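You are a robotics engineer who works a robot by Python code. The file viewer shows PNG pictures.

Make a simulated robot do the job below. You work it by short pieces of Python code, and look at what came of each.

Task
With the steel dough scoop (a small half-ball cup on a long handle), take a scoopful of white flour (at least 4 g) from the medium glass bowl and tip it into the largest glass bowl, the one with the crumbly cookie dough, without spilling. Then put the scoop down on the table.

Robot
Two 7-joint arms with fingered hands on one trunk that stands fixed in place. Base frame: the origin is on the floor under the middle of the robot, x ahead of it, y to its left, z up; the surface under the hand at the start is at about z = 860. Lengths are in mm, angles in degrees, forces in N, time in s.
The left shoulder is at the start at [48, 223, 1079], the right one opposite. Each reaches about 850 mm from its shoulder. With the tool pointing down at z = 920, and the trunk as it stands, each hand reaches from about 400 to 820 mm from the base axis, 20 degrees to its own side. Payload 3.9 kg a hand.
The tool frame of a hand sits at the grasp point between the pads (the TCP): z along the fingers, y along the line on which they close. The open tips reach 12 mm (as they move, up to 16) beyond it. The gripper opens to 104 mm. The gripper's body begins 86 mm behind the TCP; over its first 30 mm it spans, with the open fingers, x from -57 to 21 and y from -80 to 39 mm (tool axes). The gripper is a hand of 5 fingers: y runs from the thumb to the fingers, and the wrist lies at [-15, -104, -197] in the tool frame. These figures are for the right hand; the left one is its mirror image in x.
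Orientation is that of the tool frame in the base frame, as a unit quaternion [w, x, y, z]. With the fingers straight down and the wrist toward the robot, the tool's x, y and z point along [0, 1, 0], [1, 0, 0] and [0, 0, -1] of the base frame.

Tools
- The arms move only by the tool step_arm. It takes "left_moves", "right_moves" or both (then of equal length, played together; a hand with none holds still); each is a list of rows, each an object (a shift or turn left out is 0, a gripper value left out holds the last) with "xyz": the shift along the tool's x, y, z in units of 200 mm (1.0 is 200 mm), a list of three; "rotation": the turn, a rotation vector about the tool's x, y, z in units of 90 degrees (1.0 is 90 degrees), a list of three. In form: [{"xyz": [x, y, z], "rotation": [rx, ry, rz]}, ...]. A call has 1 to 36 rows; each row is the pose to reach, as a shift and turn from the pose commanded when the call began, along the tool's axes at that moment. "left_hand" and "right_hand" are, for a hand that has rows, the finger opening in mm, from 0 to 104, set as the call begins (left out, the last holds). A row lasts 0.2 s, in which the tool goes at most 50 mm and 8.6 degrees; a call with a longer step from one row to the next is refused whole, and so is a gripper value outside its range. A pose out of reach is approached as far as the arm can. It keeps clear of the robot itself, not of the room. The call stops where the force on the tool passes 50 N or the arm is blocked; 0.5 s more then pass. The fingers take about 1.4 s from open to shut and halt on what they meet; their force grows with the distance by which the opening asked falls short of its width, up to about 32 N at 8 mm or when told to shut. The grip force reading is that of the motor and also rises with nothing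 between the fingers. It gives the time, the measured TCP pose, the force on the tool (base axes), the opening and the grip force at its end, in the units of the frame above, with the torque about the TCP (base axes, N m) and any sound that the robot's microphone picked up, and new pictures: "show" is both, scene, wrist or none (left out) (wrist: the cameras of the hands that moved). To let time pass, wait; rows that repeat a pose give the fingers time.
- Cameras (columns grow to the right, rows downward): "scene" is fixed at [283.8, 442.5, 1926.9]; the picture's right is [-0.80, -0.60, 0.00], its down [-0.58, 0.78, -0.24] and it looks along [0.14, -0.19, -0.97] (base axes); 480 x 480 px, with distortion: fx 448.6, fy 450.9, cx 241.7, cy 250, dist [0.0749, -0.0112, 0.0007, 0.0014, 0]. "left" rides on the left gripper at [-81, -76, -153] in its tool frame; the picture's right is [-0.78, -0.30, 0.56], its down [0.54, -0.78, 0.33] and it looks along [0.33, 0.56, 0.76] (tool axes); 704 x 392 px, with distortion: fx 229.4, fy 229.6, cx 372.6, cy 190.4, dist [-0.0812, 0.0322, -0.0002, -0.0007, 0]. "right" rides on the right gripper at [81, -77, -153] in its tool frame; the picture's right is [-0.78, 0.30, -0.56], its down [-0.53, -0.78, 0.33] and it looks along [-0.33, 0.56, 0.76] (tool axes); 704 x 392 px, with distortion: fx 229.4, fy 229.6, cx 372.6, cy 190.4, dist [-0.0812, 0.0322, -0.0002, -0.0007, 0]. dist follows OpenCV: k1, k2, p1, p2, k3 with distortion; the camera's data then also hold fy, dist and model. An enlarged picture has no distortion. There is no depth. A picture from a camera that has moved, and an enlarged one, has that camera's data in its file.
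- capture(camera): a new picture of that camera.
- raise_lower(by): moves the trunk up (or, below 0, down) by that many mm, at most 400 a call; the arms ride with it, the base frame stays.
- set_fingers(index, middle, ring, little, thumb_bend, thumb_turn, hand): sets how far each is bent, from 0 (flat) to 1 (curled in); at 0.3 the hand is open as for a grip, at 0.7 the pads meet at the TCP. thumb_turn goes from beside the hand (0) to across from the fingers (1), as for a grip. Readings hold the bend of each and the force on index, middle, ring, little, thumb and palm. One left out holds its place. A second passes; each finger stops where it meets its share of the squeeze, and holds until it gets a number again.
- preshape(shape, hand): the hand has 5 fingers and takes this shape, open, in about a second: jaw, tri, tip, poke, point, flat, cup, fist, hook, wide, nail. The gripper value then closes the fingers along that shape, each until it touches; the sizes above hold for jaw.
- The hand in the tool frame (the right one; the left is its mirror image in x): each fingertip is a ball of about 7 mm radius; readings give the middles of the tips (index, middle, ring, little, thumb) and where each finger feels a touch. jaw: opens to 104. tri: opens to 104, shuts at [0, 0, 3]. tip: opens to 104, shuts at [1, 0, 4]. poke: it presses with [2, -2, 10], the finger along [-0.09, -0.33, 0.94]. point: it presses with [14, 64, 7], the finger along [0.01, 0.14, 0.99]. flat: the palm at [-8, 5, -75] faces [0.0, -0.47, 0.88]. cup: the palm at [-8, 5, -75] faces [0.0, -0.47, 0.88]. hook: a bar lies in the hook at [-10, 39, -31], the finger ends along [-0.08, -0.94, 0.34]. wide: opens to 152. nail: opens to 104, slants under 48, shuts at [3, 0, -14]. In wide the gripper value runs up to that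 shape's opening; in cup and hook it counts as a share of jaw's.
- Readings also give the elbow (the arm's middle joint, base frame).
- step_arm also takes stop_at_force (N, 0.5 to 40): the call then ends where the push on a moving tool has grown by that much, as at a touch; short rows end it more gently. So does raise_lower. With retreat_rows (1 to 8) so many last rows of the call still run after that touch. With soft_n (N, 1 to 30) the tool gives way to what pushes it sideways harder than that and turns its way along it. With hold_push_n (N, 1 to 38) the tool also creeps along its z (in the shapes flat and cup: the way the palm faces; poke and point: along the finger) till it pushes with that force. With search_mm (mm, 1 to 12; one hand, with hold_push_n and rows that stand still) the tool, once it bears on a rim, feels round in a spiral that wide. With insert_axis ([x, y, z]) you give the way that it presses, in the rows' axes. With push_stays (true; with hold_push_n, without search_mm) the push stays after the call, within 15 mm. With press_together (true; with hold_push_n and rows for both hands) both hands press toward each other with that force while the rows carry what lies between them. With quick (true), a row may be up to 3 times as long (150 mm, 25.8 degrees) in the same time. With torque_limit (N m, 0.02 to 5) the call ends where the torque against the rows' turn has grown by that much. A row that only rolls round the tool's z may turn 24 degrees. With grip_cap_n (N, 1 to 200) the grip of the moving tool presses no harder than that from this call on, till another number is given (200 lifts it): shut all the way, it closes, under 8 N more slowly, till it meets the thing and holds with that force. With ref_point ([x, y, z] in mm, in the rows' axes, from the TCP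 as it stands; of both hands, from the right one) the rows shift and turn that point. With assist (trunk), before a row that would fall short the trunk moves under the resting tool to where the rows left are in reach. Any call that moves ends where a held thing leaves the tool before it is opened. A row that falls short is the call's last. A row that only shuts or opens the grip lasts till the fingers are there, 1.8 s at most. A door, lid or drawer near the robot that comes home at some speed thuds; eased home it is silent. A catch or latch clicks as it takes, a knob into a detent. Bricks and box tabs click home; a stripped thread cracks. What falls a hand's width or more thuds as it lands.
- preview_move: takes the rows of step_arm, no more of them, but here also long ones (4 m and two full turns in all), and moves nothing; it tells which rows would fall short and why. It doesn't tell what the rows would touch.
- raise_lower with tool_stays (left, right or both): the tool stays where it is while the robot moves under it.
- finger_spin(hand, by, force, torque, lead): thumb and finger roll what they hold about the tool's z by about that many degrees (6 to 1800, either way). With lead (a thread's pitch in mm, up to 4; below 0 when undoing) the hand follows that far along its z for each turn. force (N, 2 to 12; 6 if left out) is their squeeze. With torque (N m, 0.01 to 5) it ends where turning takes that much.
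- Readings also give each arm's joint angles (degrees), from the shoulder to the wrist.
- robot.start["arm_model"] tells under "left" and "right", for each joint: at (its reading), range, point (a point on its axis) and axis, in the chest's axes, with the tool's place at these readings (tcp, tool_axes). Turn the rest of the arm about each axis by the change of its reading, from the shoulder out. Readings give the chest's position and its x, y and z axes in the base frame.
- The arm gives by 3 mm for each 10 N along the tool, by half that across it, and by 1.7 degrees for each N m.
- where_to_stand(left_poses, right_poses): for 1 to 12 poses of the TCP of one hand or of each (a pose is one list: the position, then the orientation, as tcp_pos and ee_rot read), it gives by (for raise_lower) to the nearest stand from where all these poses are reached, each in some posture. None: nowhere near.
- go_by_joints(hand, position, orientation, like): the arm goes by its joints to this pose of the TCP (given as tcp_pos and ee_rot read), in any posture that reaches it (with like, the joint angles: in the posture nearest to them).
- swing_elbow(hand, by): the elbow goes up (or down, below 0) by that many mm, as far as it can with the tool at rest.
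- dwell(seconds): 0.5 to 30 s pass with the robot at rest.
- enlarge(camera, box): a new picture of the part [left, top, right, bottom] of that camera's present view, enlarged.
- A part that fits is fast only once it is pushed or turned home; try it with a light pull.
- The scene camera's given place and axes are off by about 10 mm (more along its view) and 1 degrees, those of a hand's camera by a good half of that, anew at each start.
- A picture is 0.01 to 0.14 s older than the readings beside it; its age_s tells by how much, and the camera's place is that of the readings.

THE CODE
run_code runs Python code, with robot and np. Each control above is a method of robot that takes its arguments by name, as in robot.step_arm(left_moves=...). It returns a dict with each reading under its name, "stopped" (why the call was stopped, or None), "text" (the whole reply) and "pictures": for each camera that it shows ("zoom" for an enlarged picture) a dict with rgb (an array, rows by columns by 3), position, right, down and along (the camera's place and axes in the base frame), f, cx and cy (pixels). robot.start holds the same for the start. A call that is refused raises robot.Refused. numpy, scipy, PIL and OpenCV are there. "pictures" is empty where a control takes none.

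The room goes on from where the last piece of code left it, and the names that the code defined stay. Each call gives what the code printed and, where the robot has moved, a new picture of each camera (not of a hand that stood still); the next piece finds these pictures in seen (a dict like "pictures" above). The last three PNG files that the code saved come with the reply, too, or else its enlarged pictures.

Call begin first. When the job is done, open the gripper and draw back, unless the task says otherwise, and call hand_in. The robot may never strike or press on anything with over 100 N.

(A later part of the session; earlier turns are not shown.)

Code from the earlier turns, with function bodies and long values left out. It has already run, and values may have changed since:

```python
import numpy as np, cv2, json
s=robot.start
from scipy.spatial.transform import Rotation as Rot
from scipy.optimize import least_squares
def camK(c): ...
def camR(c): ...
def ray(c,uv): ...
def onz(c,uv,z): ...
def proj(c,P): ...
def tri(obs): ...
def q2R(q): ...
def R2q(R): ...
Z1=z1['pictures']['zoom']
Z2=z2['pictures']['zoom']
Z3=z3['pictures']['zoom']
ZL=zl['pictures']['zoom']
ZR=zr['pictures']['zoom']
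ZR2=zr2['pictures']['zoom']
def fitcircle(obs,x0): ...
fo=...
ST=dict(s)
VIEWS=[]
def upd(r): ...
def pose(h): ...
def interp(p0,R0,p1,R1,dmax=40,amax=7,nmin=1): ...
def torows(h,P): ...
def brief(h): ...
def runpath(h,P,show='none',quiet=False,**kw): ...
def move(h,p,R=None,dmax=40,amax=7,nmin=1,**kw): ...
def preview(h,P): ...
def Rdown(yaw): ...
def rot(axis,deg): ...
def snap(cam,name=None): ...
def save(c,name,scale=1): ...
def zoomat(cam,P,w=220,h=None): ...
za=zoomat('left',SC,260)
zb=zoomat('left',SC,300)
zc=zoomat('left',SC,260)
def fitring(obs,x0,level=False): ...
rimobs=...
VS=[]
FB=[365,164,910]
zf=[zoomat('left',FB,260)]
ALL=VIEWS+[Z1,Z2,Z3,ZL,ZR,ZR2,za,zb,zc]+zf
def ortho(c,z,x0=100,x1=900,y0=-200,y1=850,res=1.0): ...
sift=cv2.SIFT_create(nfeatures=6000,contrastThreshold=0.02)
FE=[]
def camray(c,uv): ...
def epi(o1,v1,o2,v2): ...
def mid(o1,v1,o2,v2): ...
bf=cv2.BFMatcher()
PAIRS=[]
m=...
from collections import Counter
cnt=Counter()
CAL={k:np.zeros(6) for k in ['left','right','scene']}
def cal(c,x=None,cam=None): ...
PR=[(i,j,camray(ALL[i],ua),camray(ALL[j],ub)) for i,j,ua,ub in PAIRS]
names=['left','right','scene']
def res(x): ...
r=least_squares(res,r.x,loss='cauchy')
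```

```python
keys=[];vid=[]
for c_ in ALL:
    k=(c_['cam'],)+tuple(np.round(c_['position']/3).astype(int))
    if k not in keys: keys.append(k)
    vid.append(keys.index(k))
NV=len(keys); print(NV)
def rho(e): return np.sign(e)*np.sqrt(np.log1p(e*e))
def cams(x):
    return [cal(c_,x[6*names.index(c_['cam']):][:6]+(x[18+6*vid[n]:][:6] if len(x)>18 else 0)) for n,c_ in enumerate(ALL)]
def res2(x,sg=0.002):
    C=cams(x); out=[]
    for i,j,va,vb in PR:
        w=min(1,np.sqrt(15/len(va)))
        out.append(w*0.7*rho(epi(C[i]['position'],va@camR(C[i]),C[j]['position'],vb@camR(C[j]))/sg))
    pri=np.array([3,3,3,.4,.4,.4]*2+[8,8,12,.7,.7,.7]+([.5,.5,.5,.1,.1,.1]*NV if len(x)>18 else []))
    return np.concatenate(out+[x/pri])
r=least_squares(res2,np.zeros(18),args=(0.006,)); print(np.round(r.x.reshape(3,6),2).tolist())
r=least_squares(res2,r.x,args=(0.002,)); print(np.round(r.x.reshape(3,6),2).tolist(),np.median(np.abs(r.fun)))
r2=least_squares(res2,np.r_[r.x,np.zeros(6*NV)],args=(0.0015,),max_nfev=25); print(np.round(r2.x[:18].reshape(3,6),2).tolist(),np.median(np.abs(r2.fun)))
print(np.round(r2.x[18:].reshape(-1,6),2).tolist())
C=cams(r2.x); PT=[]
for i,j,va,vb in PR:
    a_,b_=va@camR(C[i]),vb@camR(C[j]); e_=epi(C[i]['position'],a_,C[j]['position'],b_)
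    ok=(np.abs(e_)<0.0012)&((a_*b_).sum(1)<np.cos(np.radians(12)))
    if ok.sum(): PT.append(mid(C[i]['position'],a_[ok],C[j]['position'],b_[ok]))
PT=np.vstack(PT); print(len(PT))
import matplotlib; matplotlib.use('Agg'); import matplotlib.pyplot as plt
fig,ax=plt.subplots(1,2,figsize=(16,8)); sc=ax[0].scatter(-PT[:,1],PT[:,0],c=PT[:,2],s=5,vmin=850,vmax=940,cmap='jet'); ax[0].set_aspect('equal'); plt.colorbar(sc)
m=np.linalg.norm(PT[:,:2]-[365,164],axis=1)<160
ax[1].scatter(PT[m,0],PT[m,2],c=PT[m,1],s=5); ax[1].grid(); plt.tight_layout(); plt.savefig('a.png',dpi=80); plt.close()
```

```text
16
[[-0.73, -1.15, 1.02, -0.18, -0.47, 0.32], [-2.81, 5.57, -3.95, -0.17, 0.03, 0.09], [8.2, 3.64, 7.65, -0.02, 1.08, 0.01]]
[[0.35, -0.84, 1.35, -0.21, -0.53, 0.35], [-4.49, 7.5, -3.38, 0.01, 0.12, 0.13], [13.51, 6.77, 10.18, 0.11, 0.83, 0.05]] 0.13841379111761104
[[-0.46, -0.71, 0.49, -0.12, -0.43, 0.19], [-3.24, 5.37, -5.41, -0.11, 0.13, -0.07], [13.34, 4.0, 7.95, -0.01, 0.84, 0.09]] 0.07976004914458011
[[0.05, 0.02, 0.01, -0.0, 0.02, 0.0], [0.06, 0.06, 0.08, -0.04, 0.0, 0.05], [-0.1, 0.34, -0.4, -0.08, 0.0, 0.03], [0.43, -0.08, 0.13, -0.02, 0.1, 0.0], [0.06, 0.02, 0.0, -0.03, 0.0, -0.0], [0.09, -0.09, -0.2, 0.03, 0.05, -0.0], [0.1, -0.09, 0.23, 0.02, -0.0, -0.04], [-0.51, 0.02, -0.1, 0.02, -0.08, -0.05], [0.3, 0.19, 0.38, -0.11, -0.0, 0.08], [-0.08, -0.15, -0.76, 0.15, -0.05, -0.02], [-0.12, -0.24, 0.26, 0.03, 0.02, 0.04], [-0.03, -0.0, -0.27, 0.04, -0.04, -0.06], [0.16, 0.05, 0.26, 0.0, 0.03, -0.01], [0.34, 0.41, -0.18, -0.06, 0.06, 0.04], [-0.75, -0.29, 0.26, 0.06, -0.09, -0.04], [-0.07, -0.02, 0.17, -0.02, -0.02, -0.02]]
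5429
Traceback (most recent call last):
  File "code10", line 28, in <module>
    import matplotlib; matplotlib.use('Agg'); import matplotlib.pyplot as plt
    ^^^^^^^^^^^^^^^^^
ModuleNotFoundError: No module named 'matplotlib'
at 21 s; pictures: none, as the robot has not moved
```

```python
for k,n in enumerate(names): CAL[n]=r2.x[6*k:6*k+6]
def gridmed(PT,x0,x1,y0,y1,st):
    print('      ',' '.join('%4d'%y for y in np.arange(y1,y0-1,-st)))
    for x in np.arange(x1,x0-1,-st):
        row=[]
        for y in np.arange(y1,y0-1,-st):
            m=(np.abs(PT[:,0]-x)<st/2)&(np.abs(PT[:,1]-y)<st/2)
            row.append('%4d'%np.median(PT[m,2]) if m.sum()>=2 else '   .')
        print('%5d '%x,' '.join(row))
gridmed(PT,150,800,-150,800,50)
gridmed(PT,270,465,60,270,15)
rimc=[(cal(c_),uv) for c_,uv in rimobs]
print('cup',fitring(rimc,[463,718,880,20,0,0]))
print('end',tri([(cal(za),[688,148]),(cal(zb),[614,152]),(cal(zc),[560,90])]))
fo2=[(cal(c_),uv) for c_,uv in fo]+[(cal(zf[0]),[[157,235],[618,130],[350,375],[200,335],[550,285],[460,2]]),(cal(zf[4]),[[192,225],[548,175],[400,27],[340,361],[490,295],[240,333]]),(cal(zf[5]),[[183,215],[619,215],[400,20],[555,80],[570,335],[250,70]])]
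print('flour bowl',fitring(fo2,[365,164,930,100,0,0],True),fitring(fo2,[365,164,930,100,0,0]))
zd=zoomat('left',[555,10,920],340); save(zd,'a')
save(zf[2],'b'); save(zf[3],'c')
```

```text
800  750  700  650  600  550  500  450  400  350  300  250  200  150  100   50    0  -50 -100 -150
  800     .    .    .    .    .    .    .    .    .    .  891    .  867    .    .    .    .    .    .    .
  750     .    .    .    .    .    .    .    .    .  894  893    .    .  851  861    .  859    .    .    .
  700     .    .    .    .    .  891  887  890    .  862  863  862  860  861  862    .    .    .    .    .
  650     .    .    .  864  862  861  860    .    .  862    .  860  860  862  862    .  919    .    .    .
  600     .    .    .    .  865  862    .    .  875  869  861  861  861  862  908  903  902  925    .    .
  550     .    .    .    .  867  864    .    .  902    .  861  861  862  862  911  911  908  921    .    .
  500     .    .    .  867  863  864    .  863  885  859  861  862  862  862  918  912  910  904    .    .
  450     .  887  878    .  867    .  858  863  863  862  862  863  866  865  937  922  914  918    .  863
  400     .    .    .    .    .    .    .    .  862  862  861  861  901  902  910  860  862  862  863    .
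  350     .    .    .    .    .    .    .    .  861  862  861  858    .  919  922  863  862  862    .    .
  300     .    .    .    .    .    .    .  861  861  862  862  864  919  929  932  861  861  861    .    .
  250     .    .    .    .    .    .    .    .  861  862  862  861  861  861  861  862  861    .    .    .
  200     .    .    .    .    .    .    .    .    .  861  861    .  860  860  861  861    .    .    .    .
  150     .    .    .    .    .    .    .    .    .    .    .    .  862  860    .    .    .    .    .    .
        270  255  240  225  210  195  180  165  150  135  120  105   90   75   60
  465   862  862  863  863  865  864    .  864  865    .    .    .  936  923    .
  450   860  864  864  865  866    .    .    .    .    .  865    .  937  930    .
  435   860  864    .  864    .    .  897    .  898  898    .    .    .    .  922
  420   861  860    .    .    .    .  899    .    .  900  903  906    .    .    .
  405   860    .    .  899    .    .    .    .    .    .  908  912    .    .    .
  390   860    .    .    .    .    .  901    .    .    .    .  908    .    .    .
  375   858    .    .    .    .    .    .    .    .    .  911  919  922    .    .
  360   857    .    .    .    .    .    .  917    .  916    .    .  922    .    .
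  345   859    .    .    .    .    .    .  919    .    .    .    .    .    .    .
  330   859    .    .    .    .    .    .  925  927    .  929    .    .    .    .
  315     .  900    .    .  918  916  920  926  930  932  932  931    .    .    .
  300     .    .    .  917  919  923    .    .  929  933  929    .    .    .    .
  285     .  863    .    .    .  923  924  927  929  926    .    .    .    .  862
  270     .    .  862    .    .    .    .    .    .    .  938    .    .  862  862
cup ([459.823, 719.639, 883.348, 23.627, 0.09, -0.022], np.float64(0.7599737075898448))
end (array([545.6, 580.8, 876.7]), [array([2.5, 1. ]), array([-0.7, -1.1]), array([-1.1,  0.6])])
flour bowl ([361.029, 166.368, 939.023, 101.741, 0.0, 0.0], np.float64(1.6325697261843406)) ([361.649, 166.162, 938.496, 102.282, 0.027, -0.007], np.float64(1.555978038820862))
at 21 s; pictures: a.png, b.png, c.png
```

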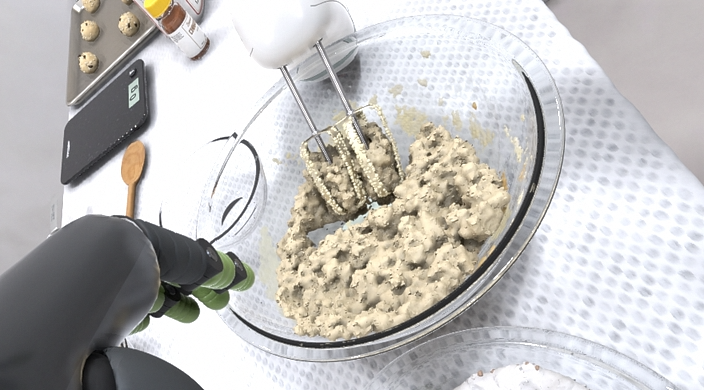

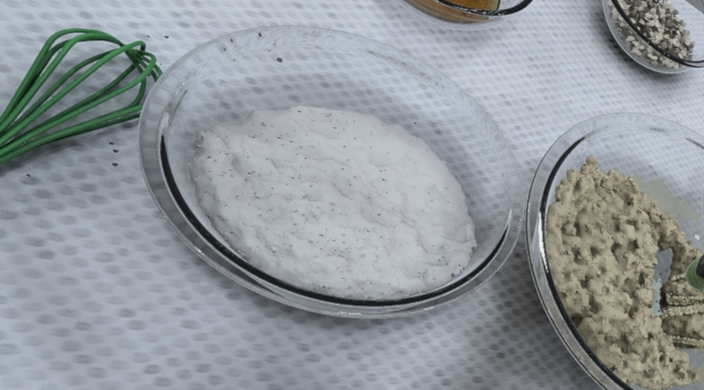

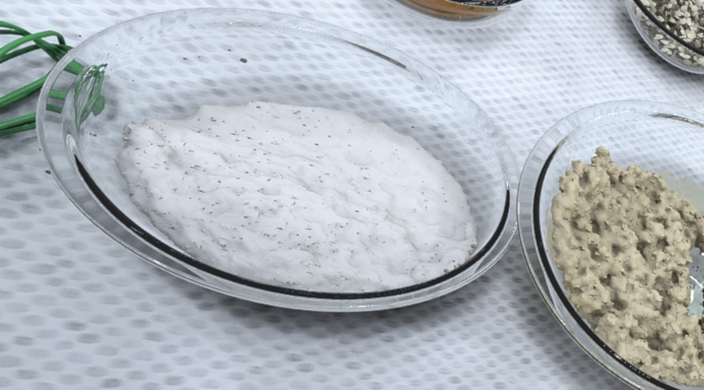

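```python
do=[(cal(Z3),[[60,235],[240,403],[100,128],[110,350],[240,72],[350,360]]),(cal(ZR2),[[205,180],[240,85],[330,44],[240,295],[310,352],[400,68]]),
(cal(zd),[[566,130],[440,14],[320,362],[520,40],[500,275],[420,337],[215,170]]),(cal(zf[3]),[[517,205],[560,115],[630,99],[560,310]]),(cal(zf[2]),[[526,230],[610,113],[560,325]])]
print('dough',fitring(do,[555,10,950,140,0,0],True),fitring(do,[555,10,950,140,0,0]))
print('shaft top',tri([(cal(Z3),[210,85]),(cal(zd),[283,68])]),tri([(cal(Z3),[252,85]),(cal(zd),[317,43])]))
print('beater tip',tri([(cal(Z3),[212,252]),(cal(zd),[343,218]),(cal(ZR2),[352,200])]))
print('beater top',tri([(cal(Z3),[254,157]),(cal(zd),[350,112]),(cal(ZR2),[431,205])]))
# flour edge
for c_,uv in [(zf[5],[[250,205],[400,346],[550,215],[420,72],[270,280],[520,305],[510,115],[300,97]])]:
    c2=cal(c_)
    for u in uv:
        z=915
        for it in range(6):
            P=onz(c2,u,z); z=917-0.24*(P[0]-361)-0.13*(P[1]-166)-3
        print(P,np.linalg.norm(P[:2]-[361,166.3]).round())
# handle silhouette
hs=[(cal(za),[[600,126],[500,158],[430,184],[350,216],[290,240]],[[620,199],[520,222],[440,245],[360,258],[290,277]]),
    (cal(zb),[[530,137],[470,159],[410,185],[350,219],[290,247]],[[560,201],[490,227],[430,247],[360,260],[300,283]]),
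    (cal(zc),[[500,100],[440,139],[390,179],[340,225],[300,258]],[[520,157],[460,197],[400,232],[350,258],[310,290]])]
A0=np.array([545.6,580.8,876.7]);B0=np.array([459.8,719.6,878])
def hres(x):
    ax=(B0-A0)/np.linalg.norm(B0-A0); sd=np.cross([0,0,1],ax)
    A=A0+x[0]*sd+[0,0,x[1]]; B=B0+x[2]*sd+[0,0,x[3]]; d=(B-A)/np.linalg.norm(B-A); out=[];info=[]
    for c_,u1,u2 in hs:
        for v in ray(c_,np.array(u1+u2,float)):
            n=np.cross(v,d);n/=np.linalg.norm(n); dist=abs((c_['position']-A)@n)
            t=np.linalg.lstsq(np.c_[d,-v],c_['position']-A,rcond=None)[0][0]
            out.append(dist-np.interp(t,[10,40,70,100,130],x[4:]))
    hres.AB=(A,B,d); return np.array(out)
r=least_squares(hres,[0,0,0,0,13,13,12,9,8]); hres(r.x); print(r.x,np.std(r.fun),hres.AB, np.round(hres.AB[2],3).tolist())
```

```text
dough ([543.503, 14.054, 967.135, 140.053, 0.0, 0.0], np.float64(2.38180164769946)) ([543.836, 14.255, 967.38, 140.54, 0.014, 0.005], np.float64(2.2782321920000235))
shaft top (array([630. , -61.3, 989.9]), [array([ 0.8, -0.7]), array([-0.5,  0.9])]) (array([602.3, -79.9, 993.7]), [array([ 1.9, -1.4]), array([-1.2,  2.2])])
beater tip (array([572.3,  10.4, 891.3]), [array([ 1.7, -0.2]), array([ 5. , -4.7]), array([-3.9, -6.1])])
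beater top (array([580.1, -54.7, 945.3]), [array([ 1.2, -1.1]), array([-1. ,  1.3]), array([-0.1,  0.2])])
[431.5 178.3 895.5] 72.0
[328.3 237.9 912.5] 79.0
[278.2 165.1 934. ] 83.0
[336.1  93.7 929.4] 77.0
[406.5 224.1 895.5] 74.0
[284.8 205.2 927.2] 86.0
[295.4 119.9 935.7] 80.0
[406.6 102.3 911.3] 79.0
[-4.5 -5.5  0.1 -0.  12.8 13.3 12.6  8.4  7.7] 0.8069961540709868 (array([549.4, 583.2, 871.2]), array([459.7, 719.5, 878. ]), array([-0.5,  0.8,  0. ])) [-0.549, 0.835, 0.041]
at 21 s; pictures: none, as the robot has not moved
```

```python
AM=s['arm_model']
def fk(h,q,chest=None):
    m=AM[h]; cp=np.array(ST['chest position']) if chest is None else chest; CR=np.array(ST['chest axes']).T
    R=np.eye(3); t=np.zeros(3); pts=[]; axs=[]
    for k in range(7):
        p=np.array(m['point'][k]); a=np.array(m['axis'][k]); a=a/np.linalg.norm(a)
        pts.append(R@p+t); axs.append(R@a)
        Rk=Rot.from_rotvec(a*np.radians(q[k]-m['at'][k])).as_matrix()
        t=R@(p-Rk@p)+t; R=R@Rk
    tcp=R@np.array(m['tcp'])+t; Rt=R@np.array(m['tool_axes']).T
    return CR@tcp+cp, CR@Rt, np.array(pts)@CR.T+cp, np.array(axs)@CR.T
for h in ['left','right']:
    p,R,pts,_=fk(h,ST[h+'_joint angles']); print(p,pose(h)[0],np.degrees(Rot.from_matrix(R.T@pose(h)[1]).magnitude()),pts[3],ST[h+'_elbow'])
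print(ST['chest position'],ST['chest axes'])
def ik(h,p,R,q0,chest=None,it=60,wc=0.02):
    q=np.array(q0,float); rg=np.array(AM[h]['range']); mid_=rg.mean(1); half=(rg[:,1]-rg[:,0])/2
    for _ in range(it):
        pc,Rc,pts,ax=fk(h,q,chest)
        e=np.r_[(p-pc)/200,Rot.from_matrix(R@Rc.T).as_rotvec()]
        J=np.vstack([np.cross(ax,pc-pts).T/200,ax.T])
        Ji=J.T@np.linalg.inv(J@J.T+1e-3*np.eye(6))
        g=-((q-mid_)/half)**5
        dq=Ji@e+(np.eye(7)-Ji@J)@g*wc*(1 if _<it-5 else 0)
        dq*=min(1,0.3/np.abs(dq).max())
        q=np.clip(q+np.degrees(dq),rg[:,0],rg[:,1])
    pc,Rc,pts,ax=fk(h,q,chest)
    return q,np.linalg.norm(p-pc),np.degrees(Rot.from_matrix(R@Rc.T).magnitude()),pts
CUP=np.array([118,0,-9.])
def scoopR(yaw,pitch,roll=0): return Rdown(yaw)@rot([0,1,0],-pitch)@rot([1,0,0],roll)
print(np.round(scoopR(0,50),2).tolist())
def cuppose(c,R): return (np.array(c,float)-R@CUP,R)
WR=np.array([15,-104,-197.])
def dumpR(az,el,tw):
    w=WR-CUP; w/=np.linalg.norm(w); n=np.array([0,0,-1.]); u=n-w*(n@w); u/=np.linalg.norm(u)
    W=np.array([np.cos(np.radians(el))*np.cos(np.radians(az)),np.cos(np.radians(el))*np.sin(np.radians(az)),np.sin(np.radians(el))])
    U=np.array([0,0,1.])-W*W[2]; U/=np.linalg.norm(U); U=rot(W,tw)@U
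    return np.c_[W,U,np.cross(W,U)]@np.c_[w,u,np.cross(w,u)].T
def show(h,P,q,chest=None):
    for p,R in P:
        q,e1,e2,pts=ik(h,p,R,q,chest)
        print('tcp',p,'tilt %.0f xz %.2f'%(np.degrees(np.arccos(-R[2,2])),R[2,0]),'q',q.round(),'err %.1f %.1f'%(e1,e2),'elb',pts[3].round(),'wr',pts[5].round())
    return q
q=[-0.6,97.4,40.2,129.5,115.8,-72.2,2.4]
for yaw in (-45,-70):
    print(yaw)
    d_=np.array([-np.sin(np.radians(yaw)),np.cos(np.radians(yaw)),0]); FC=np.array([361,166,0])
    q1=show('left',[cuppose(FC+d_*t+[0,0,z],scoopR(yaw,pi)) for t,z,pi in [(-30,1000,30),(-30,960,55),(-25,905,55),(10,900,45),(30,915,25),(30,1000,0)]],q)
    for az in (130,150):
        print('dump',az)
        show('left',[cuppose([510,50,1010],dumpR(az,el,tw)) for el,tw in [(53,0),(45,30),(35,60),(25,90),(15,120),(5,150),(0,170)]],q1)
```

```text
[ 440.   156.8 1070.2] [ 442.4  160.1 1070.1] 0.16244340880872973 [ 153.   444.3 1294.3] [151.3, 450.5, 1293.1]
[ 375.5 -133.3 1127.5] [ 376.5 -129.9 1127.3] 0.11228123799554854 [ 254.8 -458.2 1181.4] [254.7, -455.2, 1181.7]
[8.6, -0.2, 1083.1] [[0.9914, 0.0, -0.1309], [0.0, 1.0, -0.0004], [0.1309, 0.0004, 0.9914]]
[[0.0, 1.0, 0.0], [0.64, 0.0, -0.77], [-0.77, 0.0, -0.64]]
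-45
tcp [ 264.3   69.3 1051.2] tilt 30 xz -0.50 q [-19. 120.  54. 139. 137. -39.  26.] err 0.0 0.0 elb [ 139.  495. 1234.] wr [ 269.  222. 1215.]
tcp [ 286.7   91.7 1051.5] tilt 55 xz -0.82 q [-42. 109.  60. 130. 155. -44.   8.] err 0.0 0.0 elb [ 146.  525. 1152.] wr [ 333.  286. 1152.]
tcp [290.3  95.3 996.5] tilt 55 xz -0.82 q [-48. 108.  55. 131. 153. -40.  -1.] err 0.0 0.0 elb [ 152.  526. 1137.] wr [ 337.  289. 1097.]
tcp [304.6 109.6 977.1] tilt 45 xz -0.71 q [-43. 109.  51. 131. 143. -40.   2.] err 0.0 0.0 elb [ 150.  524. 1148.] wr [ 337.  290. 1106.]
tcp [303.9 108.9 956.7] tilt 25 xz -0.42 q [-30. 116.  44. 139. 118. -34.  20.] err 0.0 0.0 elb [ 153.  509. 1193.] wr [ 299.  251. 1129.]
tcp [298.8 103.8 991. ] tilt 0 xz 0.00 q [-14. 130.  49. 144. 100. -40.  46.] err 22.4 2.8 elb [ 142.  462. 1279.] wr [ 247.  190. 1197.]
dump 130
tcp [ 392.3   59.8 1002.3] tilt 1 xz -0.01 q [-49. 139.  71. 110. 137. -56. -39.] err 0.0 0.0 elb [ 267.  423. 1215.] wr [ 418.  160. 1201.]
tcp [ 398.3   14.9 1027.2] tilt 21 xz -0.22 q [-51. 134.  71. 116. 138. -34. -18.] err 0.0 0.0 elb [ 256.  444. 1198.] wr [ 402.  180. 1179.]
tcp [ 421.3   -5.2 1065.6] tilt 45 xz -0.52 q [-55. 128.  70. 121. 134. -11.   3.] err 0.0 0.0 elb [ 242.  466. 1175.] wr [ 384.  200. 1147.]
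tcp [ 452.8    7.7 1104.5] tilt 71 xz -0.83 q [-53. 125.  62. 125. 130.  14.  28.] err 0.0 0.0 elb [ 230.  477. 1171.] wr [ 371.  216. 1111.]
tcp [ 485.7   48.4 1125.8] tilt 95 xz -0.97 q [-52. 125.  52. 128. 132.  37.  51.] err 0.0 0.0 elb [ 227.  479. 1172.] wr [ 362.  226. 1072.]
tcp [ 516.1  100.4 1116.9] tilt 117 xz -0.87 q [-53. 127.  45. 128. 134.  55.  77.] err 0.0 0.0 elb [ 236.  473. 1169.] wr [ 357.  232. 1031.]
tcp [ 535.6  128.8 1094.5] tilt 127 xz -0.67 q [-54. 130.  40. 127. 138.  61.  96.] err 0.0 0.0 elb [ 246.  464. 1172.] wr [ 356.  233. 1010.]
dump 150
tcp [ 396.1   19.  1002.3] tilt 1 xz -0.01 q [-45. 144.  69. 115. 123. -44.  -6.] err 0.0 0.0 elb [ 269.  399. 1242.] wr [ 386.  122. 1201.]
tcp [ 417.   -21.2 1027.2] tilt 21 xz -0.22 q [-37. 144.  57. 122. 101. -17.  38.] err 0.0 0.0 elb [ 247.  400. 1267.] wr [ 364.  135. 1179.]
tcp [ 445.5  -32.2 1065.6] tilt 45 xz -0.52 q [-55. 135.  73. 129.  34. -29. 113.] err 0.0 0.0 elb [ 267.  439. 1188.] wr [ 340.  148. 1147.]
tcp [ 470.7   -9.3 1104.5] tilt 71 xz -0.83 q [-62. 131.  75. 134.   0. -45. 159.] err 0.0 0.0 elb [ 267.  453. 1154.] wr [ 322.  158. 1111.]
tcp [ 487.7   40.2 1125.8] tilt 95 xz -0.97 q [-66. 129.  81. 138. -16. -65. 172.] err 68.5 20.3 elb [ 261.  462. 1140.] wr [ 301.  162. 1115.]
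tcp [ 498.5   99.5 1116.9] tilt 117 xz -0.87 q [-66. 133.  84. 143. -27. -93. 172.] err 163.4 47.6 elb [ 275.  447. 1145.] wr [ 269.  145. 1122.]
tcp [ 507.1  132.8 1094.5] tilt 127 xz -0.67 q [ -66.  141.   92.  144.  -31. -115.  172.] err 250.5 58.3 elb [ 303.  412. 1156.] wr [ 246.  115. 1144.]
-70
tcp [ 232.6  119.2 1051.2] tilt 30 xz -0.50 q [-24. 115.  56. 133. 155. -58. -10.] err 0.0 0.0 elb [ 138.  510. 1204.] wr [ 302.  256. 1215.]
tcp [ 262.3  130.1 1051.5] tilt 55 xz -0.82 q [-52. 114.  69. 119. 164. -69. -12.] err 1.3 0.3 elb [ 183.  511. 1150.] wr [ 386.  286. 1152.]
tcp [267.  131.8 996.5] tilt 55 xz -0.82 q [-54. 115.  60. 120. 162. -64. -20.] err 0.0 0.0 elb [ 189.  509. 1144.] wr [ 391.  288. 1097.]
tcp [286.  138.7 977.1] tilt 45 xz -0.71 q [-51. 116.  57. 120. 156. -62. -23.] err 0.0 0.0 elb [ 188.  507. 1154.] wr [ 391.  288. 1106.]
tcp [285.1 138.4 956.7] tilt 25 xz -0.42 q [-41. 114.  53. 130. 139. -52. -18.] err 0.0 0.0 elb [ 165.  513. 1169.] wr [ 340.  270. 1129.]
tcp [278.3 135.9 991. ] tilt 0 xz 0.00 q [-22. 114.  54. 143. 121. -49.  -2.] err 0.0 0.0 elb [ 130.  514. 1200.] wr [ 257.  239. 1188.]
dump 130
tcp [ 392.3   59.8 1002.3] tilt 1 xz -0.01 q [-48. 139.  70. 110. 138. -55. -40.] err 0.0 0.0 elb [ 265.  421. 1220.] wr [ 418.  160. 1201.]
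tcp [ 398.3   14.9 1027.2] tilt 21 xz -0.22 q [-51. 134.  70. 116. 138. -34. -18.] err 0.0 0.0 elb [ 255.  444. 1200.] wr [ 402.  180. 1179.]
tcp [ 421.3   -5.2 1065.6] tilt 45 xz -0.52 q [-54. 128.  70. 121. 135. -11.   3.] err 0.0 0.0 elb [ 242.  466. 1176.] wr [ 384.  200. 1147.]
tcp [ 452.8    7.7 1104.5] tilt 71 xz -0.83 q [-54. 125.  62. 125. 130.  14.  28.] err 0.0 0.0 elb [ 230.  477. 1170.] wr [ 371.  216. 1111.]
tcp [ 485.7   48.4 1125.8] tilt 95 xz -0.97 q [-52. 125.  52. 128. 132.  37.  51.] err 0.0 0.0 elb [ 227.  479. 1172.] wr [ 362.  226. 1072.]
tcp [ 516.1  100.4 1116.9] tilt 117 xz -0.87 q [-53. 127.  45. 128. 134.  55.  76.] err 0.0 0.0 elb [ 236.  473. 1169.] wr [ 357.  232. 1031.]
tcp [ 535.6  128.8 1094.5] tilt 127 xz -0.67 q [-54. 130.  40. 127. 138.  61.  95.] err 0.0 0.0 elb [ 246.  464. 1172.] wr [ 356.  233. 1010.]
dump 150
tcp [ 396.1   19.  1002.3] tilt 1 xz -0.01 q [-43. 144.  67. 115. 124. -43.  -7.] err 0.0 0.0 elb [ 267.  397. 1248.] wr [ 386.  122. 1201.]
tcp [ 417.   -21.2 1027.2] tilt 21 xz -0.22 q [-35. 145.  55. 122. 103. -16.  37.] err 0.0 0.0 elb [ 244.  396. 1275.] wr [ 364.  135. 1179.]
tcp [ 445.5  -32.2 1065.6] tilt 45 xz -0.52 q [-55. 135.  73. 129.  34. -28. 113.] err 0.0 0.0 elb [ 266.  439. 1189.] wr [ 340.  148. 1147.]
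tcp [ 470.7   -9.3 1104.5] tilt 71 xz -0.83 q [-62. 131.  75. 134.   0. -45. 159.] err 0.0 0.0 elb [ 267.  453. 1154.] wr [ 322.  158. 1111.]
tcp [ 487.7   40.2 1125.8] tilt 95 xz -0.97 q [-66. 129.  81. 138. -16. -65. 172.] err 68.5 20.3 elb [ 261.  462. 1140.] wr [ 301.  162. 1115.]
tcp [ 498.5   99.5 1116.9] tilt 117 xz -0.87 q [-66. 133.  84. 143. -27. -93. 172.] err 163.4 47.6 elb [ 275.  447. 1145.] wr [ 269.  145. 1122.]
tcp [ 507.1  132.8 1094.5] tilt 127 xz -0.67 q [ -66.  141.   92.  144.  -31. -115.  172.] err 250.5 58.3 elb [ 303.  412. 1156.] wr [ 246.  115. 1144.]
at 21 s; pictures: none, as the robot has not moved
```

```python
move('left',[420,400,1080],Rdown(-5))
HD=np.array([-0.549,0.835,0]); HA=np.array([549.4,583.2,874])
G=HA+HD*42; YAW=np.degrees(np.arctan2(0.549,0.835)); print(G,YAW)
move('left',[G[0],G[1],960],Rdown(YAW))
for w in (24,36,56):
    r=move('left',[G[0],G[1],960],Rdown(YAW),nmin=6,left_hand=w,quiet=True); print(w,ST['left_gripper_width'],ST['left_fingertips'],ST['left_bend'])
brief('left')
g1=zoomat('left',[G[0],G[1],880],260)
def draw(c,pts,name,col=(255,0,0),lines=False):
    im=np.ascontiguousarray(np.asarray(c['rgb']).astype(np.uint8)).copy()
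    for u in proj(cal(c),np.array(pts,float).reshape(-1,3)):
        if np.all(np.abs(u)<5000): cv2.circle(im,(int(round(u[0])),int(round(u[1]))),2,col,-1)
    save(im,name)
draw(g1,[HA+HD*t for t in range(0,170,14)],'a')
```

```text
left t 23.1 p [ 415.4  402.3 1080.8] q [0.0, 0.736, 0.677, -0.003] F [0.1, 0.0, -0.2] T [0.0, -0.02, -0.01] w 103.5 g 0.2 j [15.8, 104.8, 19.3, 111.1, 101.8, -75.0, 21.6] elb [55.8, 538.8, 1171.9] stopped None
[526.3 618.3 874. ] 33.32432091784733
left t 25.1 p [530.  613.7 960.1] q [0.001, 0.476, 0.879, 0.003] F [-0.3, 0.5, 0.0] T [-0.03, 0.03, -0.01] w 103.5 g 0.1 j [-22.8, 114.6, 17.8, 75.6, 92.8, -49.8, 36.5] elb [136.8, 516.5, 1192.1] stopped None
24 24.1 [[-6.0, 19.5, 3.3], [10.9, 18.6, 5.2], [26.9, 20.8, 0.3], [42.9, 21.8, -12.2], [-0.3, -20.9, 3.8]] [0.61, 0.61, 0.61, 0.6, 0.61, 1.0]
36 35.1 [[-5.9, 25.2, 3.8], [10.5, 24.5, 3.5], [26.4, 26.1, 0.2], [43.0, 27.2, -12.5], [1.4, -26.0, 2.6]] [0.56, 0.56, 0.56, 0.56, 0.57, 1.0]
56 53.5 [[-6.8, 35.0, 3.9], [11.6, 34.7, 4.2], [27.2, 35.9, 0.1], [42.3, 37.3, -10.9], [-0.1, -36.3, 2.4]] [0.49, 0.48, 0.48, 0.48, 0.51, 1.0]
left t 30.0 p [526.5 617.8 960.2] q [-0.001, 0.472, 0.881, 0.0] F [-0.5, -0.2, 0.4] T [-0.01, 0.03, 0.0] w 53.5 g 0.0 j [-22.2, 114.2, 17.7, 75.3, 92.8, -50.5, 36.1] elb [133.4, 517.8, 1191.2] stopped None
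at 30 s; pictures: scene, left, a.png
```

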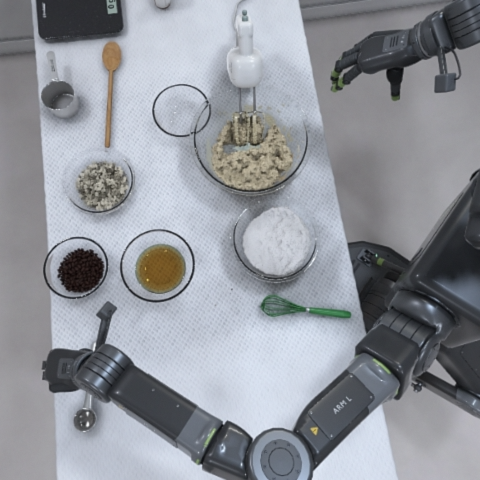

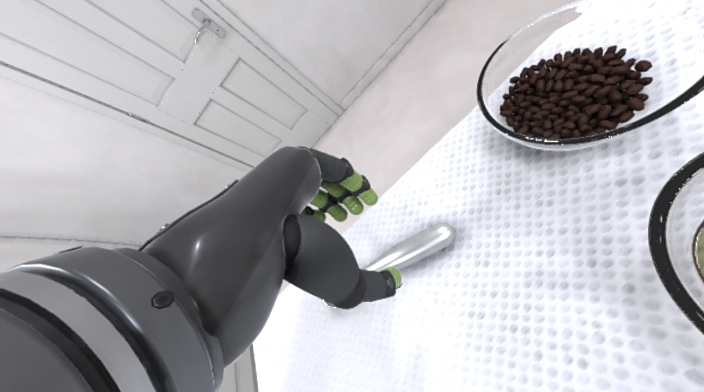

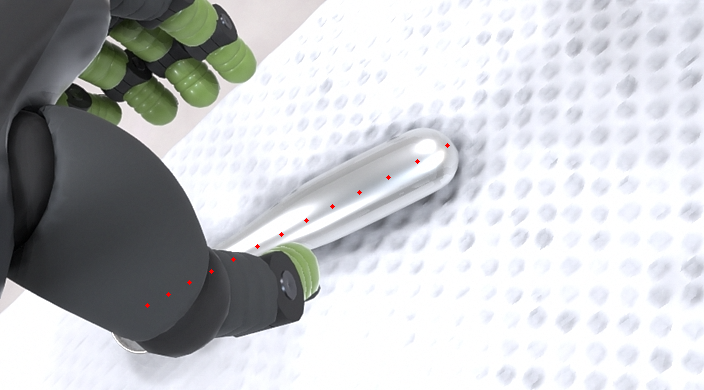

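```python
RG=Rdown(YAW)
move('left',[G[0],G[1],900],RG,dmax=15)
move('left',[G[0],G[1],882],RG,dmax=6,stop_at_force=4)
g2=zoomat('left',[G[0],G[1],880],220); draw(g2,[HA+HD*t for t in range(0,170,14)],'a')
r=move('left',[G[0],G[1],870],RG,dmax=1.0,stop_at_force=2.5); print(r['text'])
```

```text
left t 31.4 p [528.1 617.9 900.9] q [-0.003, 0.475, 0.88, -0.001] F [-0.2, 0.1, -0.5] T [-0.03, 0.03, 0.01] w 53.5 g 0.0 j [-29.3, 112.9, 16.9, 76.4, 89.9, -42.8, 39.9] elb [142.8, 521.3, 1172.5] stopped None
left t 32.6 p [524.  619.5 880.2] q [0.004, 0.476, 0.88, 0.0] F [-0.5, -0.3, -0.3] T [0.01, 0.02, 0.0] w 53.5 g 0.0 j [-31.0, 112.0, 16.4, 77.3, 88.0, -39.9, 42.0] elb [142.9, 523.6, 1167.8] stopped None
STOPPED stopped in row 11 (left hand): the force on the tool changed by as much as was asked; the commanded pose now lies on the row's line, as far along as the tool got
left t 35.6 p [526.8 618.1 872. ] q [0.0, 0.473, 0.881, 0.003] F [-0.1, 0.6, 0.5] T [0.01, 0.01, 0.05] w 53.7 g 0.0 j [-32.8, 112.8, 16.3, 77.2, 87.2, -38.8, 44.1] elb [148.0, 526.2, 1168.6] stopped stopped in row 11 (left hand): the force on the tool changed by as much as was asked; the commanded pose now lies on the row's line, as far along as the tool got
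time_s: 35.6
left_tcp_pos: [526.8, 618.1, 872.0]
left_ee_rot: [0.0, 0.473, 0.881, 0.003]
left_wrist_force: [-0.1, 0.6, 0.5]
left_torque: [0.01, 0.01, 0.05]
left_gripper_width: 53.7
left_grasp_force: 0.0
left_shape: jaw
left_bend: [0.49, 0.49, 0.48, 0.48, 0.51, 1.0]
left_finger forces: [0.1, 0.3, 0.1, 0.0, 0.0, 0.0]
left_fingertips: [[-6.8, 35.0, 3.9], [11.6, 34.7, 4.2], [27.2, 35.9, 0.1], [42.3, 37.3, -10.9], [-0.1, -36.3, 2.4]]
left_touch: [-, [7.0, 34.2, 12.4], -, -, -]
left_joint angles: [-32.8, 112.8, 16.3, 77.2, 87.2, -38.8, 44.1]
left_elbow: [148.0, 526.2, 1168.6]
right_tcp_pos: [376.5, -128.7, 1127.6]
right_ee_rot: [-0.003, 0.54, 0.841, 0.004]
right_wrist_force: [-0.5, -0.2, -0.4]
right_torque: [-0.02, -0.01, -0.01]
right_gripper_width: 103.8
right_grasp_force: 0.1
right_shape: jaw
right_bend: [0.3, 0.3, 0.3, 0.3, 0.3, 0.97]
right_finger forces: [0.1, 0.0, 0.0, 0.0, 0.1, 0.0]
right_fingertips: [[6.0, 58.2, 3.3], [-11.5, 59.1, 4.2], [-28.1, 59.0, -0.4], [-43.1, 57.8, -19.1], [0.1, -58.5, 1.8]]
right_joint angles: [121.9, 48.3, -64.4, 121.3, -81.8, 94.6, -126.7]
right_elbow: [256.4, -455.4, 1184.2]
left joints allow a turn about the tool's z of: [70.0, -90.0]
trunk travel left (down, up): [-201.0, 190.0]
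chest position: [8.9, 1.9, 1083.3]
chest axes: [[0.9914, -0.0002, -0.131], [0.0, 1.0, -0.0012], [0.131, 0.0012, 0.9914]]
stopped in row 11 (left hand): the force on the tool changed by as much as was asked; the commanded pose now lies on the row's line, as far along as the tool got
at 36 s; pictures: scene, left, a.png
```

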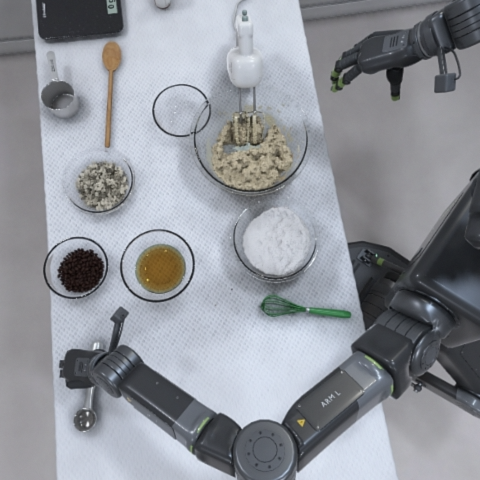

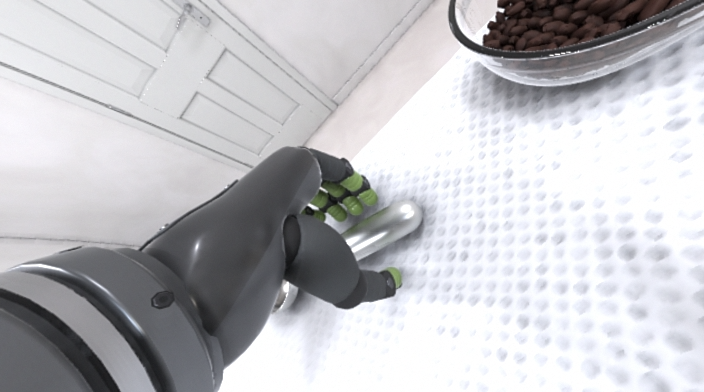

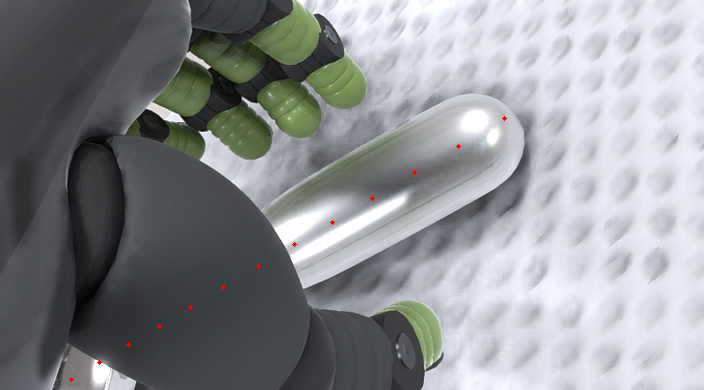

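```python
move('left',[G[0],G[1],873.6],RG,nmin=2)
r=move('left',[G[0],G[1],873.6],RG,nmin=8,left_hand=0,grip_cap_n=10)
def fing(h='left'): print(ST[h+'_finger forces'],ST[h+'_fingertips'],ST.get(h+'_touch'),ST[h+'_bend'])
fing()
g3=zoomat('left',[G[0],G[1],880],260); draw(g3,[HA+HD*t for t in range(0,170,14)],'a')
g4=zoomat('scene',[500,660,880],110); save(g4,'b')
```

```text
left t 36.4 p [525.4 619.6 873.1] q [-0.002, 0.476, 0.879, -0.003] F [0.9, -0.6, 0.4] T [-0.02, -0.01, 0.0] w 55.7 g 0.1 j [-32.8, 112.7, 16.7, 76.7, 88.7, -39.4, 42.0] elb [146.8, 522.7, 1168.7] stopped None
left t 40.2 p [527.5 617.4 875.1] q [-0.001, 0.473, 0.881, 0.001] F [-0.2, 0.1, -0.1] T [-0.02, 0.0, 0.01] w 18.7 g 10.0 j [-32.5, 112.9, 16.4, 77.3, 87.5, -39.3, 43.9] elb [148.5, 522.2, 1169.6] stopped None
[5.2, 2.6, 1.6, 0.0, 9.4, 0.0] [[-6.1, 14.2, 3.7], [10.7, 14.9, 3.8], [26.6, 14.6, 0.5], [42.9, 12.4, -12.2], [-1.4, -19.8, 3.1]] [[-6.7, 10.7, 2.1], [10.6, 10.0, 2.4], [26.0, 10.2, -0.1], None, [-0.8, -15.6, 1.3]] [0.63, 0.64, 0.64, 0.68, 0.6, 1.0]
at 40 s; pictures: scene, left, a.png, b.png
```

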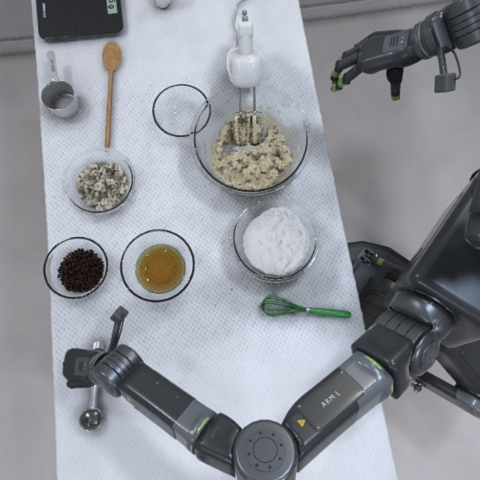

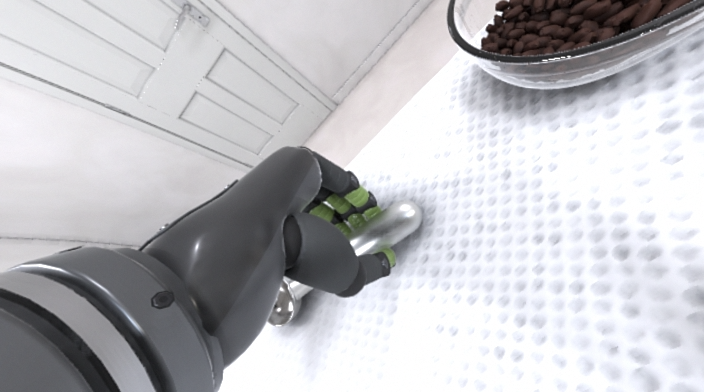

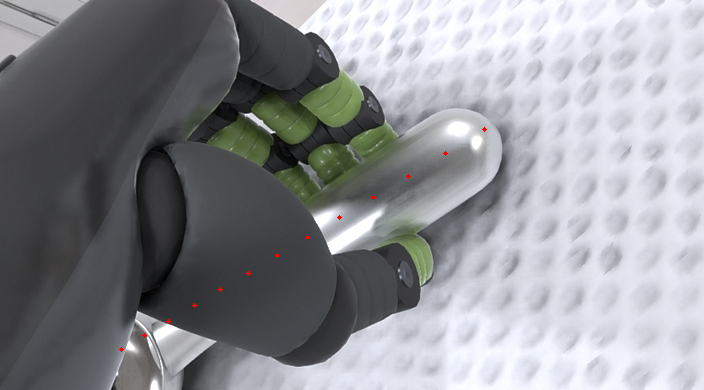

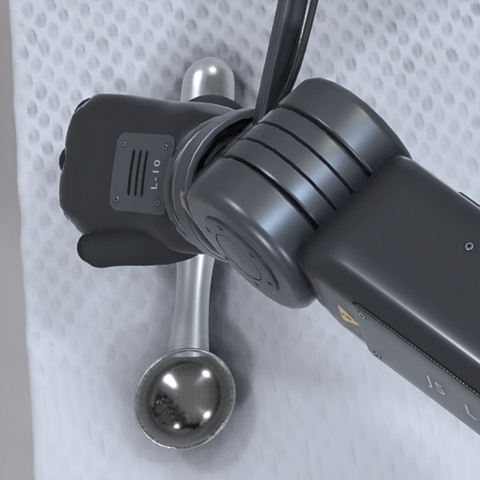

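```python
p,R=pose('left')
r=move('left',p,R,nmin=5,left_hand=0,grip_cap_n=28); fing()
r=move('left',p+[0,0,20],R,dmax=4); fing()
r=move('left',p+[0,0,80],R,dmax=12); fing()
r=upd(robot.dwell(seconds=3)); brief('left'); fing()
p,R=pose('left')
g3=zoomat('left',p+R@[40,0,0],260); save(g3,'a')
g4=zoomat('scene',p+R@[60,0,0],130); save(g4,'b')
```

```text
left t 41.3 p [526.8 617.1 873.9] q [-0.001, 0.473, 0.881, 0.001] F [-0.1, -0.3, -0.3] T [-0.01, -0.03, -0.05] w 14.9 g 27.7 j [-32.3, 112.8, 16.2, 77.5, 87.3, -39.4, 44.0] elb [148.5, 522.2, 1169.6] stopped None
[14.2, 6.8, 3.1, 0.4, 25.1, 0.0] [[-6.6, 13.5, 4.6], [11.9, 13.9, 3.6], [26.6, 12.9, -0.3], [42.8, 9.7, -12.1], [-0.9, -17.4, 3.2]] [[-6.7, 11.2, 1.8], [10.8, 9.5, 2.0], [26.7, 9.1, -1.6], [41.2, 4.8, -10.3], [-1.1, -14.1, 1.4]] [0.64, 0.65, 0.66, 0.69, 0.61, 1.0]
left t 43.0 p [527.3 617.6 895.5] q [0.0, 0.473, 0.881, 0.001] F [-0.1, 0.4, -1.6] T [-0.02, 0.02, 0.01] w 3.2 g 28.0 j [-29.6, 112.8, 16.7, 77.1, 88.8, -42.1, 41.7] elb [140.0, 523.2, 1173.8] stopped None
[1.7, 0.0, 0.0, 0.9, 2.6, 0.0] [[-6.6, 3.8, 2.2], [11.6, 3.1, 2.1], [27.5, 6.7, -2.2], [41.6, 7.1, -13.0], [2.0, 0.1, -1.0]] [[-9.9, 16.7, -41.2], None, None, [42.1, 2.8, -14.9], [4.5, -9.4, -28.6]] [0.72, 0.72, 0.71, 0.71, 0.69, 1.0]
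left t 44.6 p [530.3 617.3 955.8] q [-0.001, 0.473, 0.881, 0.001] F [0.4, -0.2, -0.6] T [-0.01, 0.0, -0.04] w 0.1 g 19.2 j [-23.7, 114.4, 18.4, 75.0, 92.8, -49.7, 36.4] elb [136.9, 519.8, 1191.6] stopped None
[0.1, 0.0, 0.0, 0.4, 0.5, 0.0] [[-6.6, 0.9, 3.5], [11.4, 3.3, 2.9], [27.1, 2.7, -2.4], [43.8, 5.2, -12.7], [0.9, 1.5, -1.0]] [None, None, None, [41.7, -0.8, -12.9], [5.9, -7.8, -29.9]] [0.71, 0.71, 0.72, 0.71, 0.75, 1.0]
left t 47.6 p [530.4 617.2 955.9] q [-0.001, 0.473, 0.881, 0.001] F [0.4, -0.4, -0.6] T [0.04, 0.01, -0.02] w 0.1 g 12.1 j [-23.7, 114.4, 18.4, 75.0, 92.8, -49.7, 36.4] elb [136.5, 514.4, 1190.9] stopped None
[0.0, 0.0, 0.0, 0.4, 0.4, 0.1] [[-7.1, 0.9, 4.3], [11.2, 1.4, 3.6], [27.1, 3.0, -0.6], [41.9, 3.5, -12.9], [2.3, 1.4, 0.6]] [None, None, None, [41.6, -0.9, -13.5], [5.9, -8.4, -30.3]] [0.7, 0.71, 0.71, 0.71, 0.73, 1.0]
at 48 s; pictures: scene, left, a.png, b.png
```

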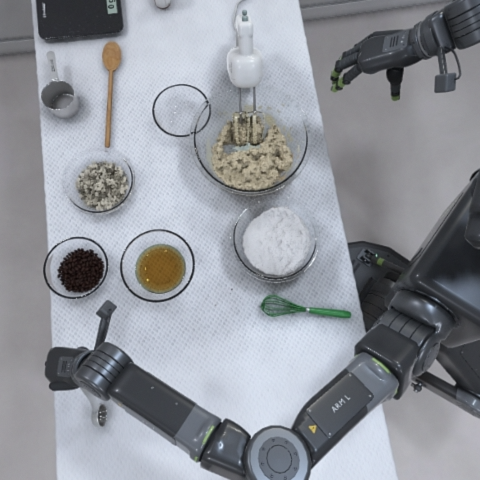

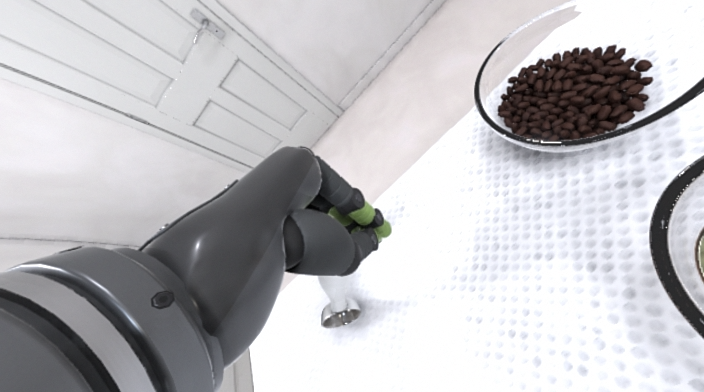

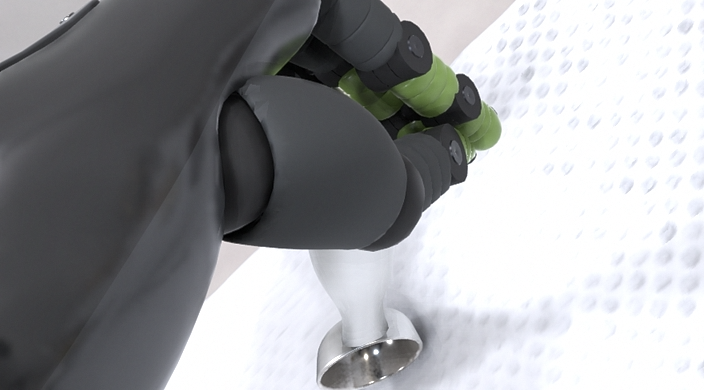

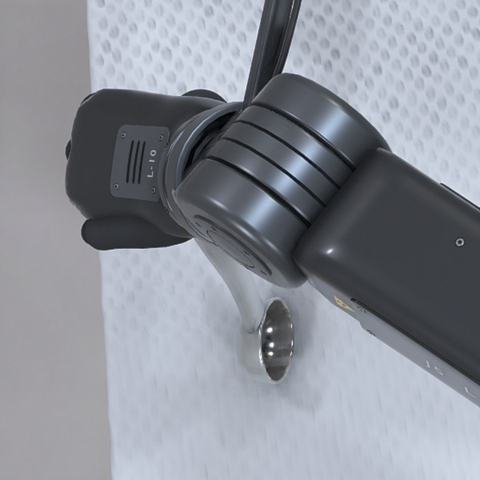

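```python
g5=zoomat('left',p+R@[90,-30,50],200); save(g5,'a')
print(tri([(cal(g3),[369,364]),(cal(g4),[276,340])]))
print(tri([(cal(g3),[362,335]),(cal(g4),[250,325])]))
print(r['text'])
g6=zoomat('right',[490,670,900],110); save(g6,'b')
```

```text
(array([435.9, 693.4, 883.8]), [array([0.2, 0.5]), array([-0.3,  0. ])])
(array([450.1, 692.1, 895.3]), [array([-1.4, -3.1]), array([ 2.5, -0.1])])
time_s: 47.6
left_tcp_pos: [530.4, 617.2, 955.9]
left_ee_rot: [-0.001, 0.473, 0.881, 0.001]
left_wrist_force: [0.4, -0.4, -0.6]
left_mean force: [0.29, -0.12, -0.2]
left_torque: [0.04, 0.01, -0.02]
left_gripper_width: 0.1
left_grasp_force: 12.1
left_shape: jaw
left_bend: [0.7, 0.71, 0.71, 0.71, 0.73, 1.0]
left_finger forces: [0.0, 0.0, 0.0, 0.4, 0.4, 0.1]
left_fingertips: [[-7.1, 0.9, 4.3], [11.2, 1.4, 3.6], [27.1, 3.0, -0.6], [41.9, 3.5, -12.9], [2.3, 1.4, 0.6]]
left_touch: [-, -, -, [41.6, -0.9, -13.5], [5.9, -8.4, -30.3]]
left_joint angles: [-23.7, 114.4, 18.4, 75.0, 92.8, -49.7, 36.4]
left_elbow: [136.5, 514.4, 1190.9]
right_tcp_pos: [376.5, -128.7, 1127.6]
right_ee_rot: [-0.003, 0.54, 0.841, 0.004]
right_wrist_force: [0.5, 0.6, 0.2]
right_mean force: [0.04, 0.02, -0.12]
right_torque: [0.03, 0.01, -0.01]
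right_gripper_width: 103.8
right_grasp_force: 0.0
right_shape: jaw
right_bend: [0.3, 0.3, 0.3, 0.3, 0.3, 0.97]
right_finger forces: [0.0, 0.2, 0.1, 0.0, 0.0, 0.1]
right_fingertips: [[6.0, 58.2, 3.3], [-11.5, 59.1, 4.2], [-28.1, 59.0, -0.4], [-43.1, 57.8, -19.1], [0.1, -58.5, 1.8]]
right_joint angles: [121.9, 48.3, -64.4, 121.3, -81.8, 94.6, -126.7]
right_elbow: [254.1, -456.4, 1182.5]
trunk travel left (down, up): [-201.0, 190.0]
chest position: [9.0, 1.9, 1083.3]
chest axes: [[0.9914, -0.0002, -0.1311], [0.0, 1.0, -0.0013], [0.1311, 0.0013, 0.9914]]
at 48 s; pictures: a.png, b.png
```

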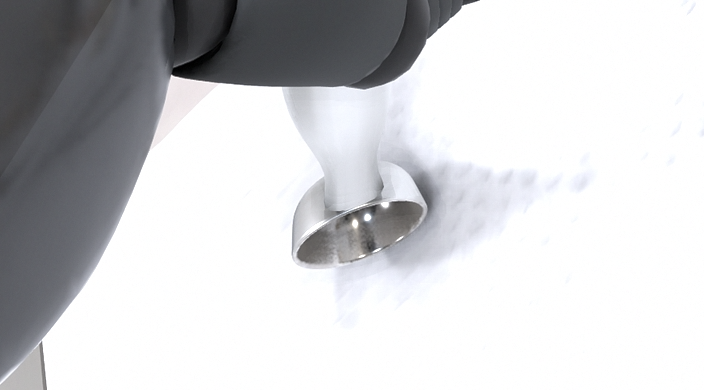

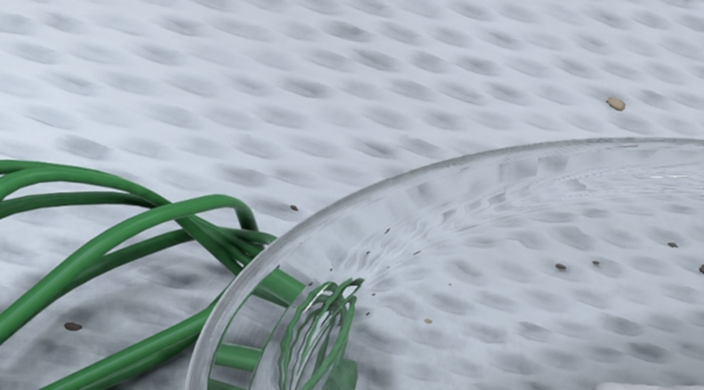

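```python
def fitring3(obs,c0,n0,rad=23.6):
    n0=np.array(n0,float);n0/=np.linalg.norm(n0); a=np.cross(n0,[0.3,0.5,0.81]);a/=np.linalg.norm(a);b=np.cross(n0,a)
    th=np.linspace(0,2*np.pi,720,endpoint=False)
    def ring(x):
        Rr=Rot.from_rotvec(a*x[3]+b*x[4]).as_matrix()
        return x[:3]+rad*(np.outer(np.cos(th),Rr@a)+np.outer(np.sin(th),Rr@b)),Rr@n0
    def f(x):
        P,_=ring(x); out=[]
        for c,uv in obs:
            U=proj(c,P); sc=np.linalg.norm(x[:3]-c['position'])/c['f']
            for u in np.array(uv,float):
                k=np.argmin(((U-u)**2).sum(1)); t=U[(k+1)%720]-U[k-1]; t/=np.linalg.norm(t)
                out.append((t[0]*(u-U[k])[1]-t[1]*(u-U[k])[0])*sc)
        return np.array(out)
    r=least_squares(f,np.r_[c0,0,0],diff_step=1e-4,x_scale=[1,1,1,.04,.04]); P,n=ring(r.x)
    return r.x[:3],n,np.sqrt(np.mean(r.fun**2)),P
ob=[(cal(g5),[[292,257],[427,208],[360,204],[365,258],[320,268],[400,197],[320,223],[405,235]]),(cal(g4),[[277,297],[275,383],[258,338],[294,340],[264,310],[289,312],[289,367],[262,368]])]
for n0 in ([-0.8,-0.5,0.2],[-0.8,-0.5,-0.2]):
    cc,nn,e_,P=fitring3(ob,[436,693,884],n0); print(cc,np.round(nn,2).tolist(),e_,P[:,2].min(),R.T@(cc-p))
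draw(g5,P[::20],'a');draw(g4,P[::20],'b')
```

```text
[435.9 693.3 883. ] [-0.72, -0.68, 0.14] 0.2813548818215996 859.6001649055881 [115.4 -36.8  73.2]
[436.7 690.7 887.4] [-0.89, -0.43, -0.14] 6.82756423089182 864.004158990437 [112.8 -37.5  68.8]
at 48 s; pictures: a.png, b.png
```

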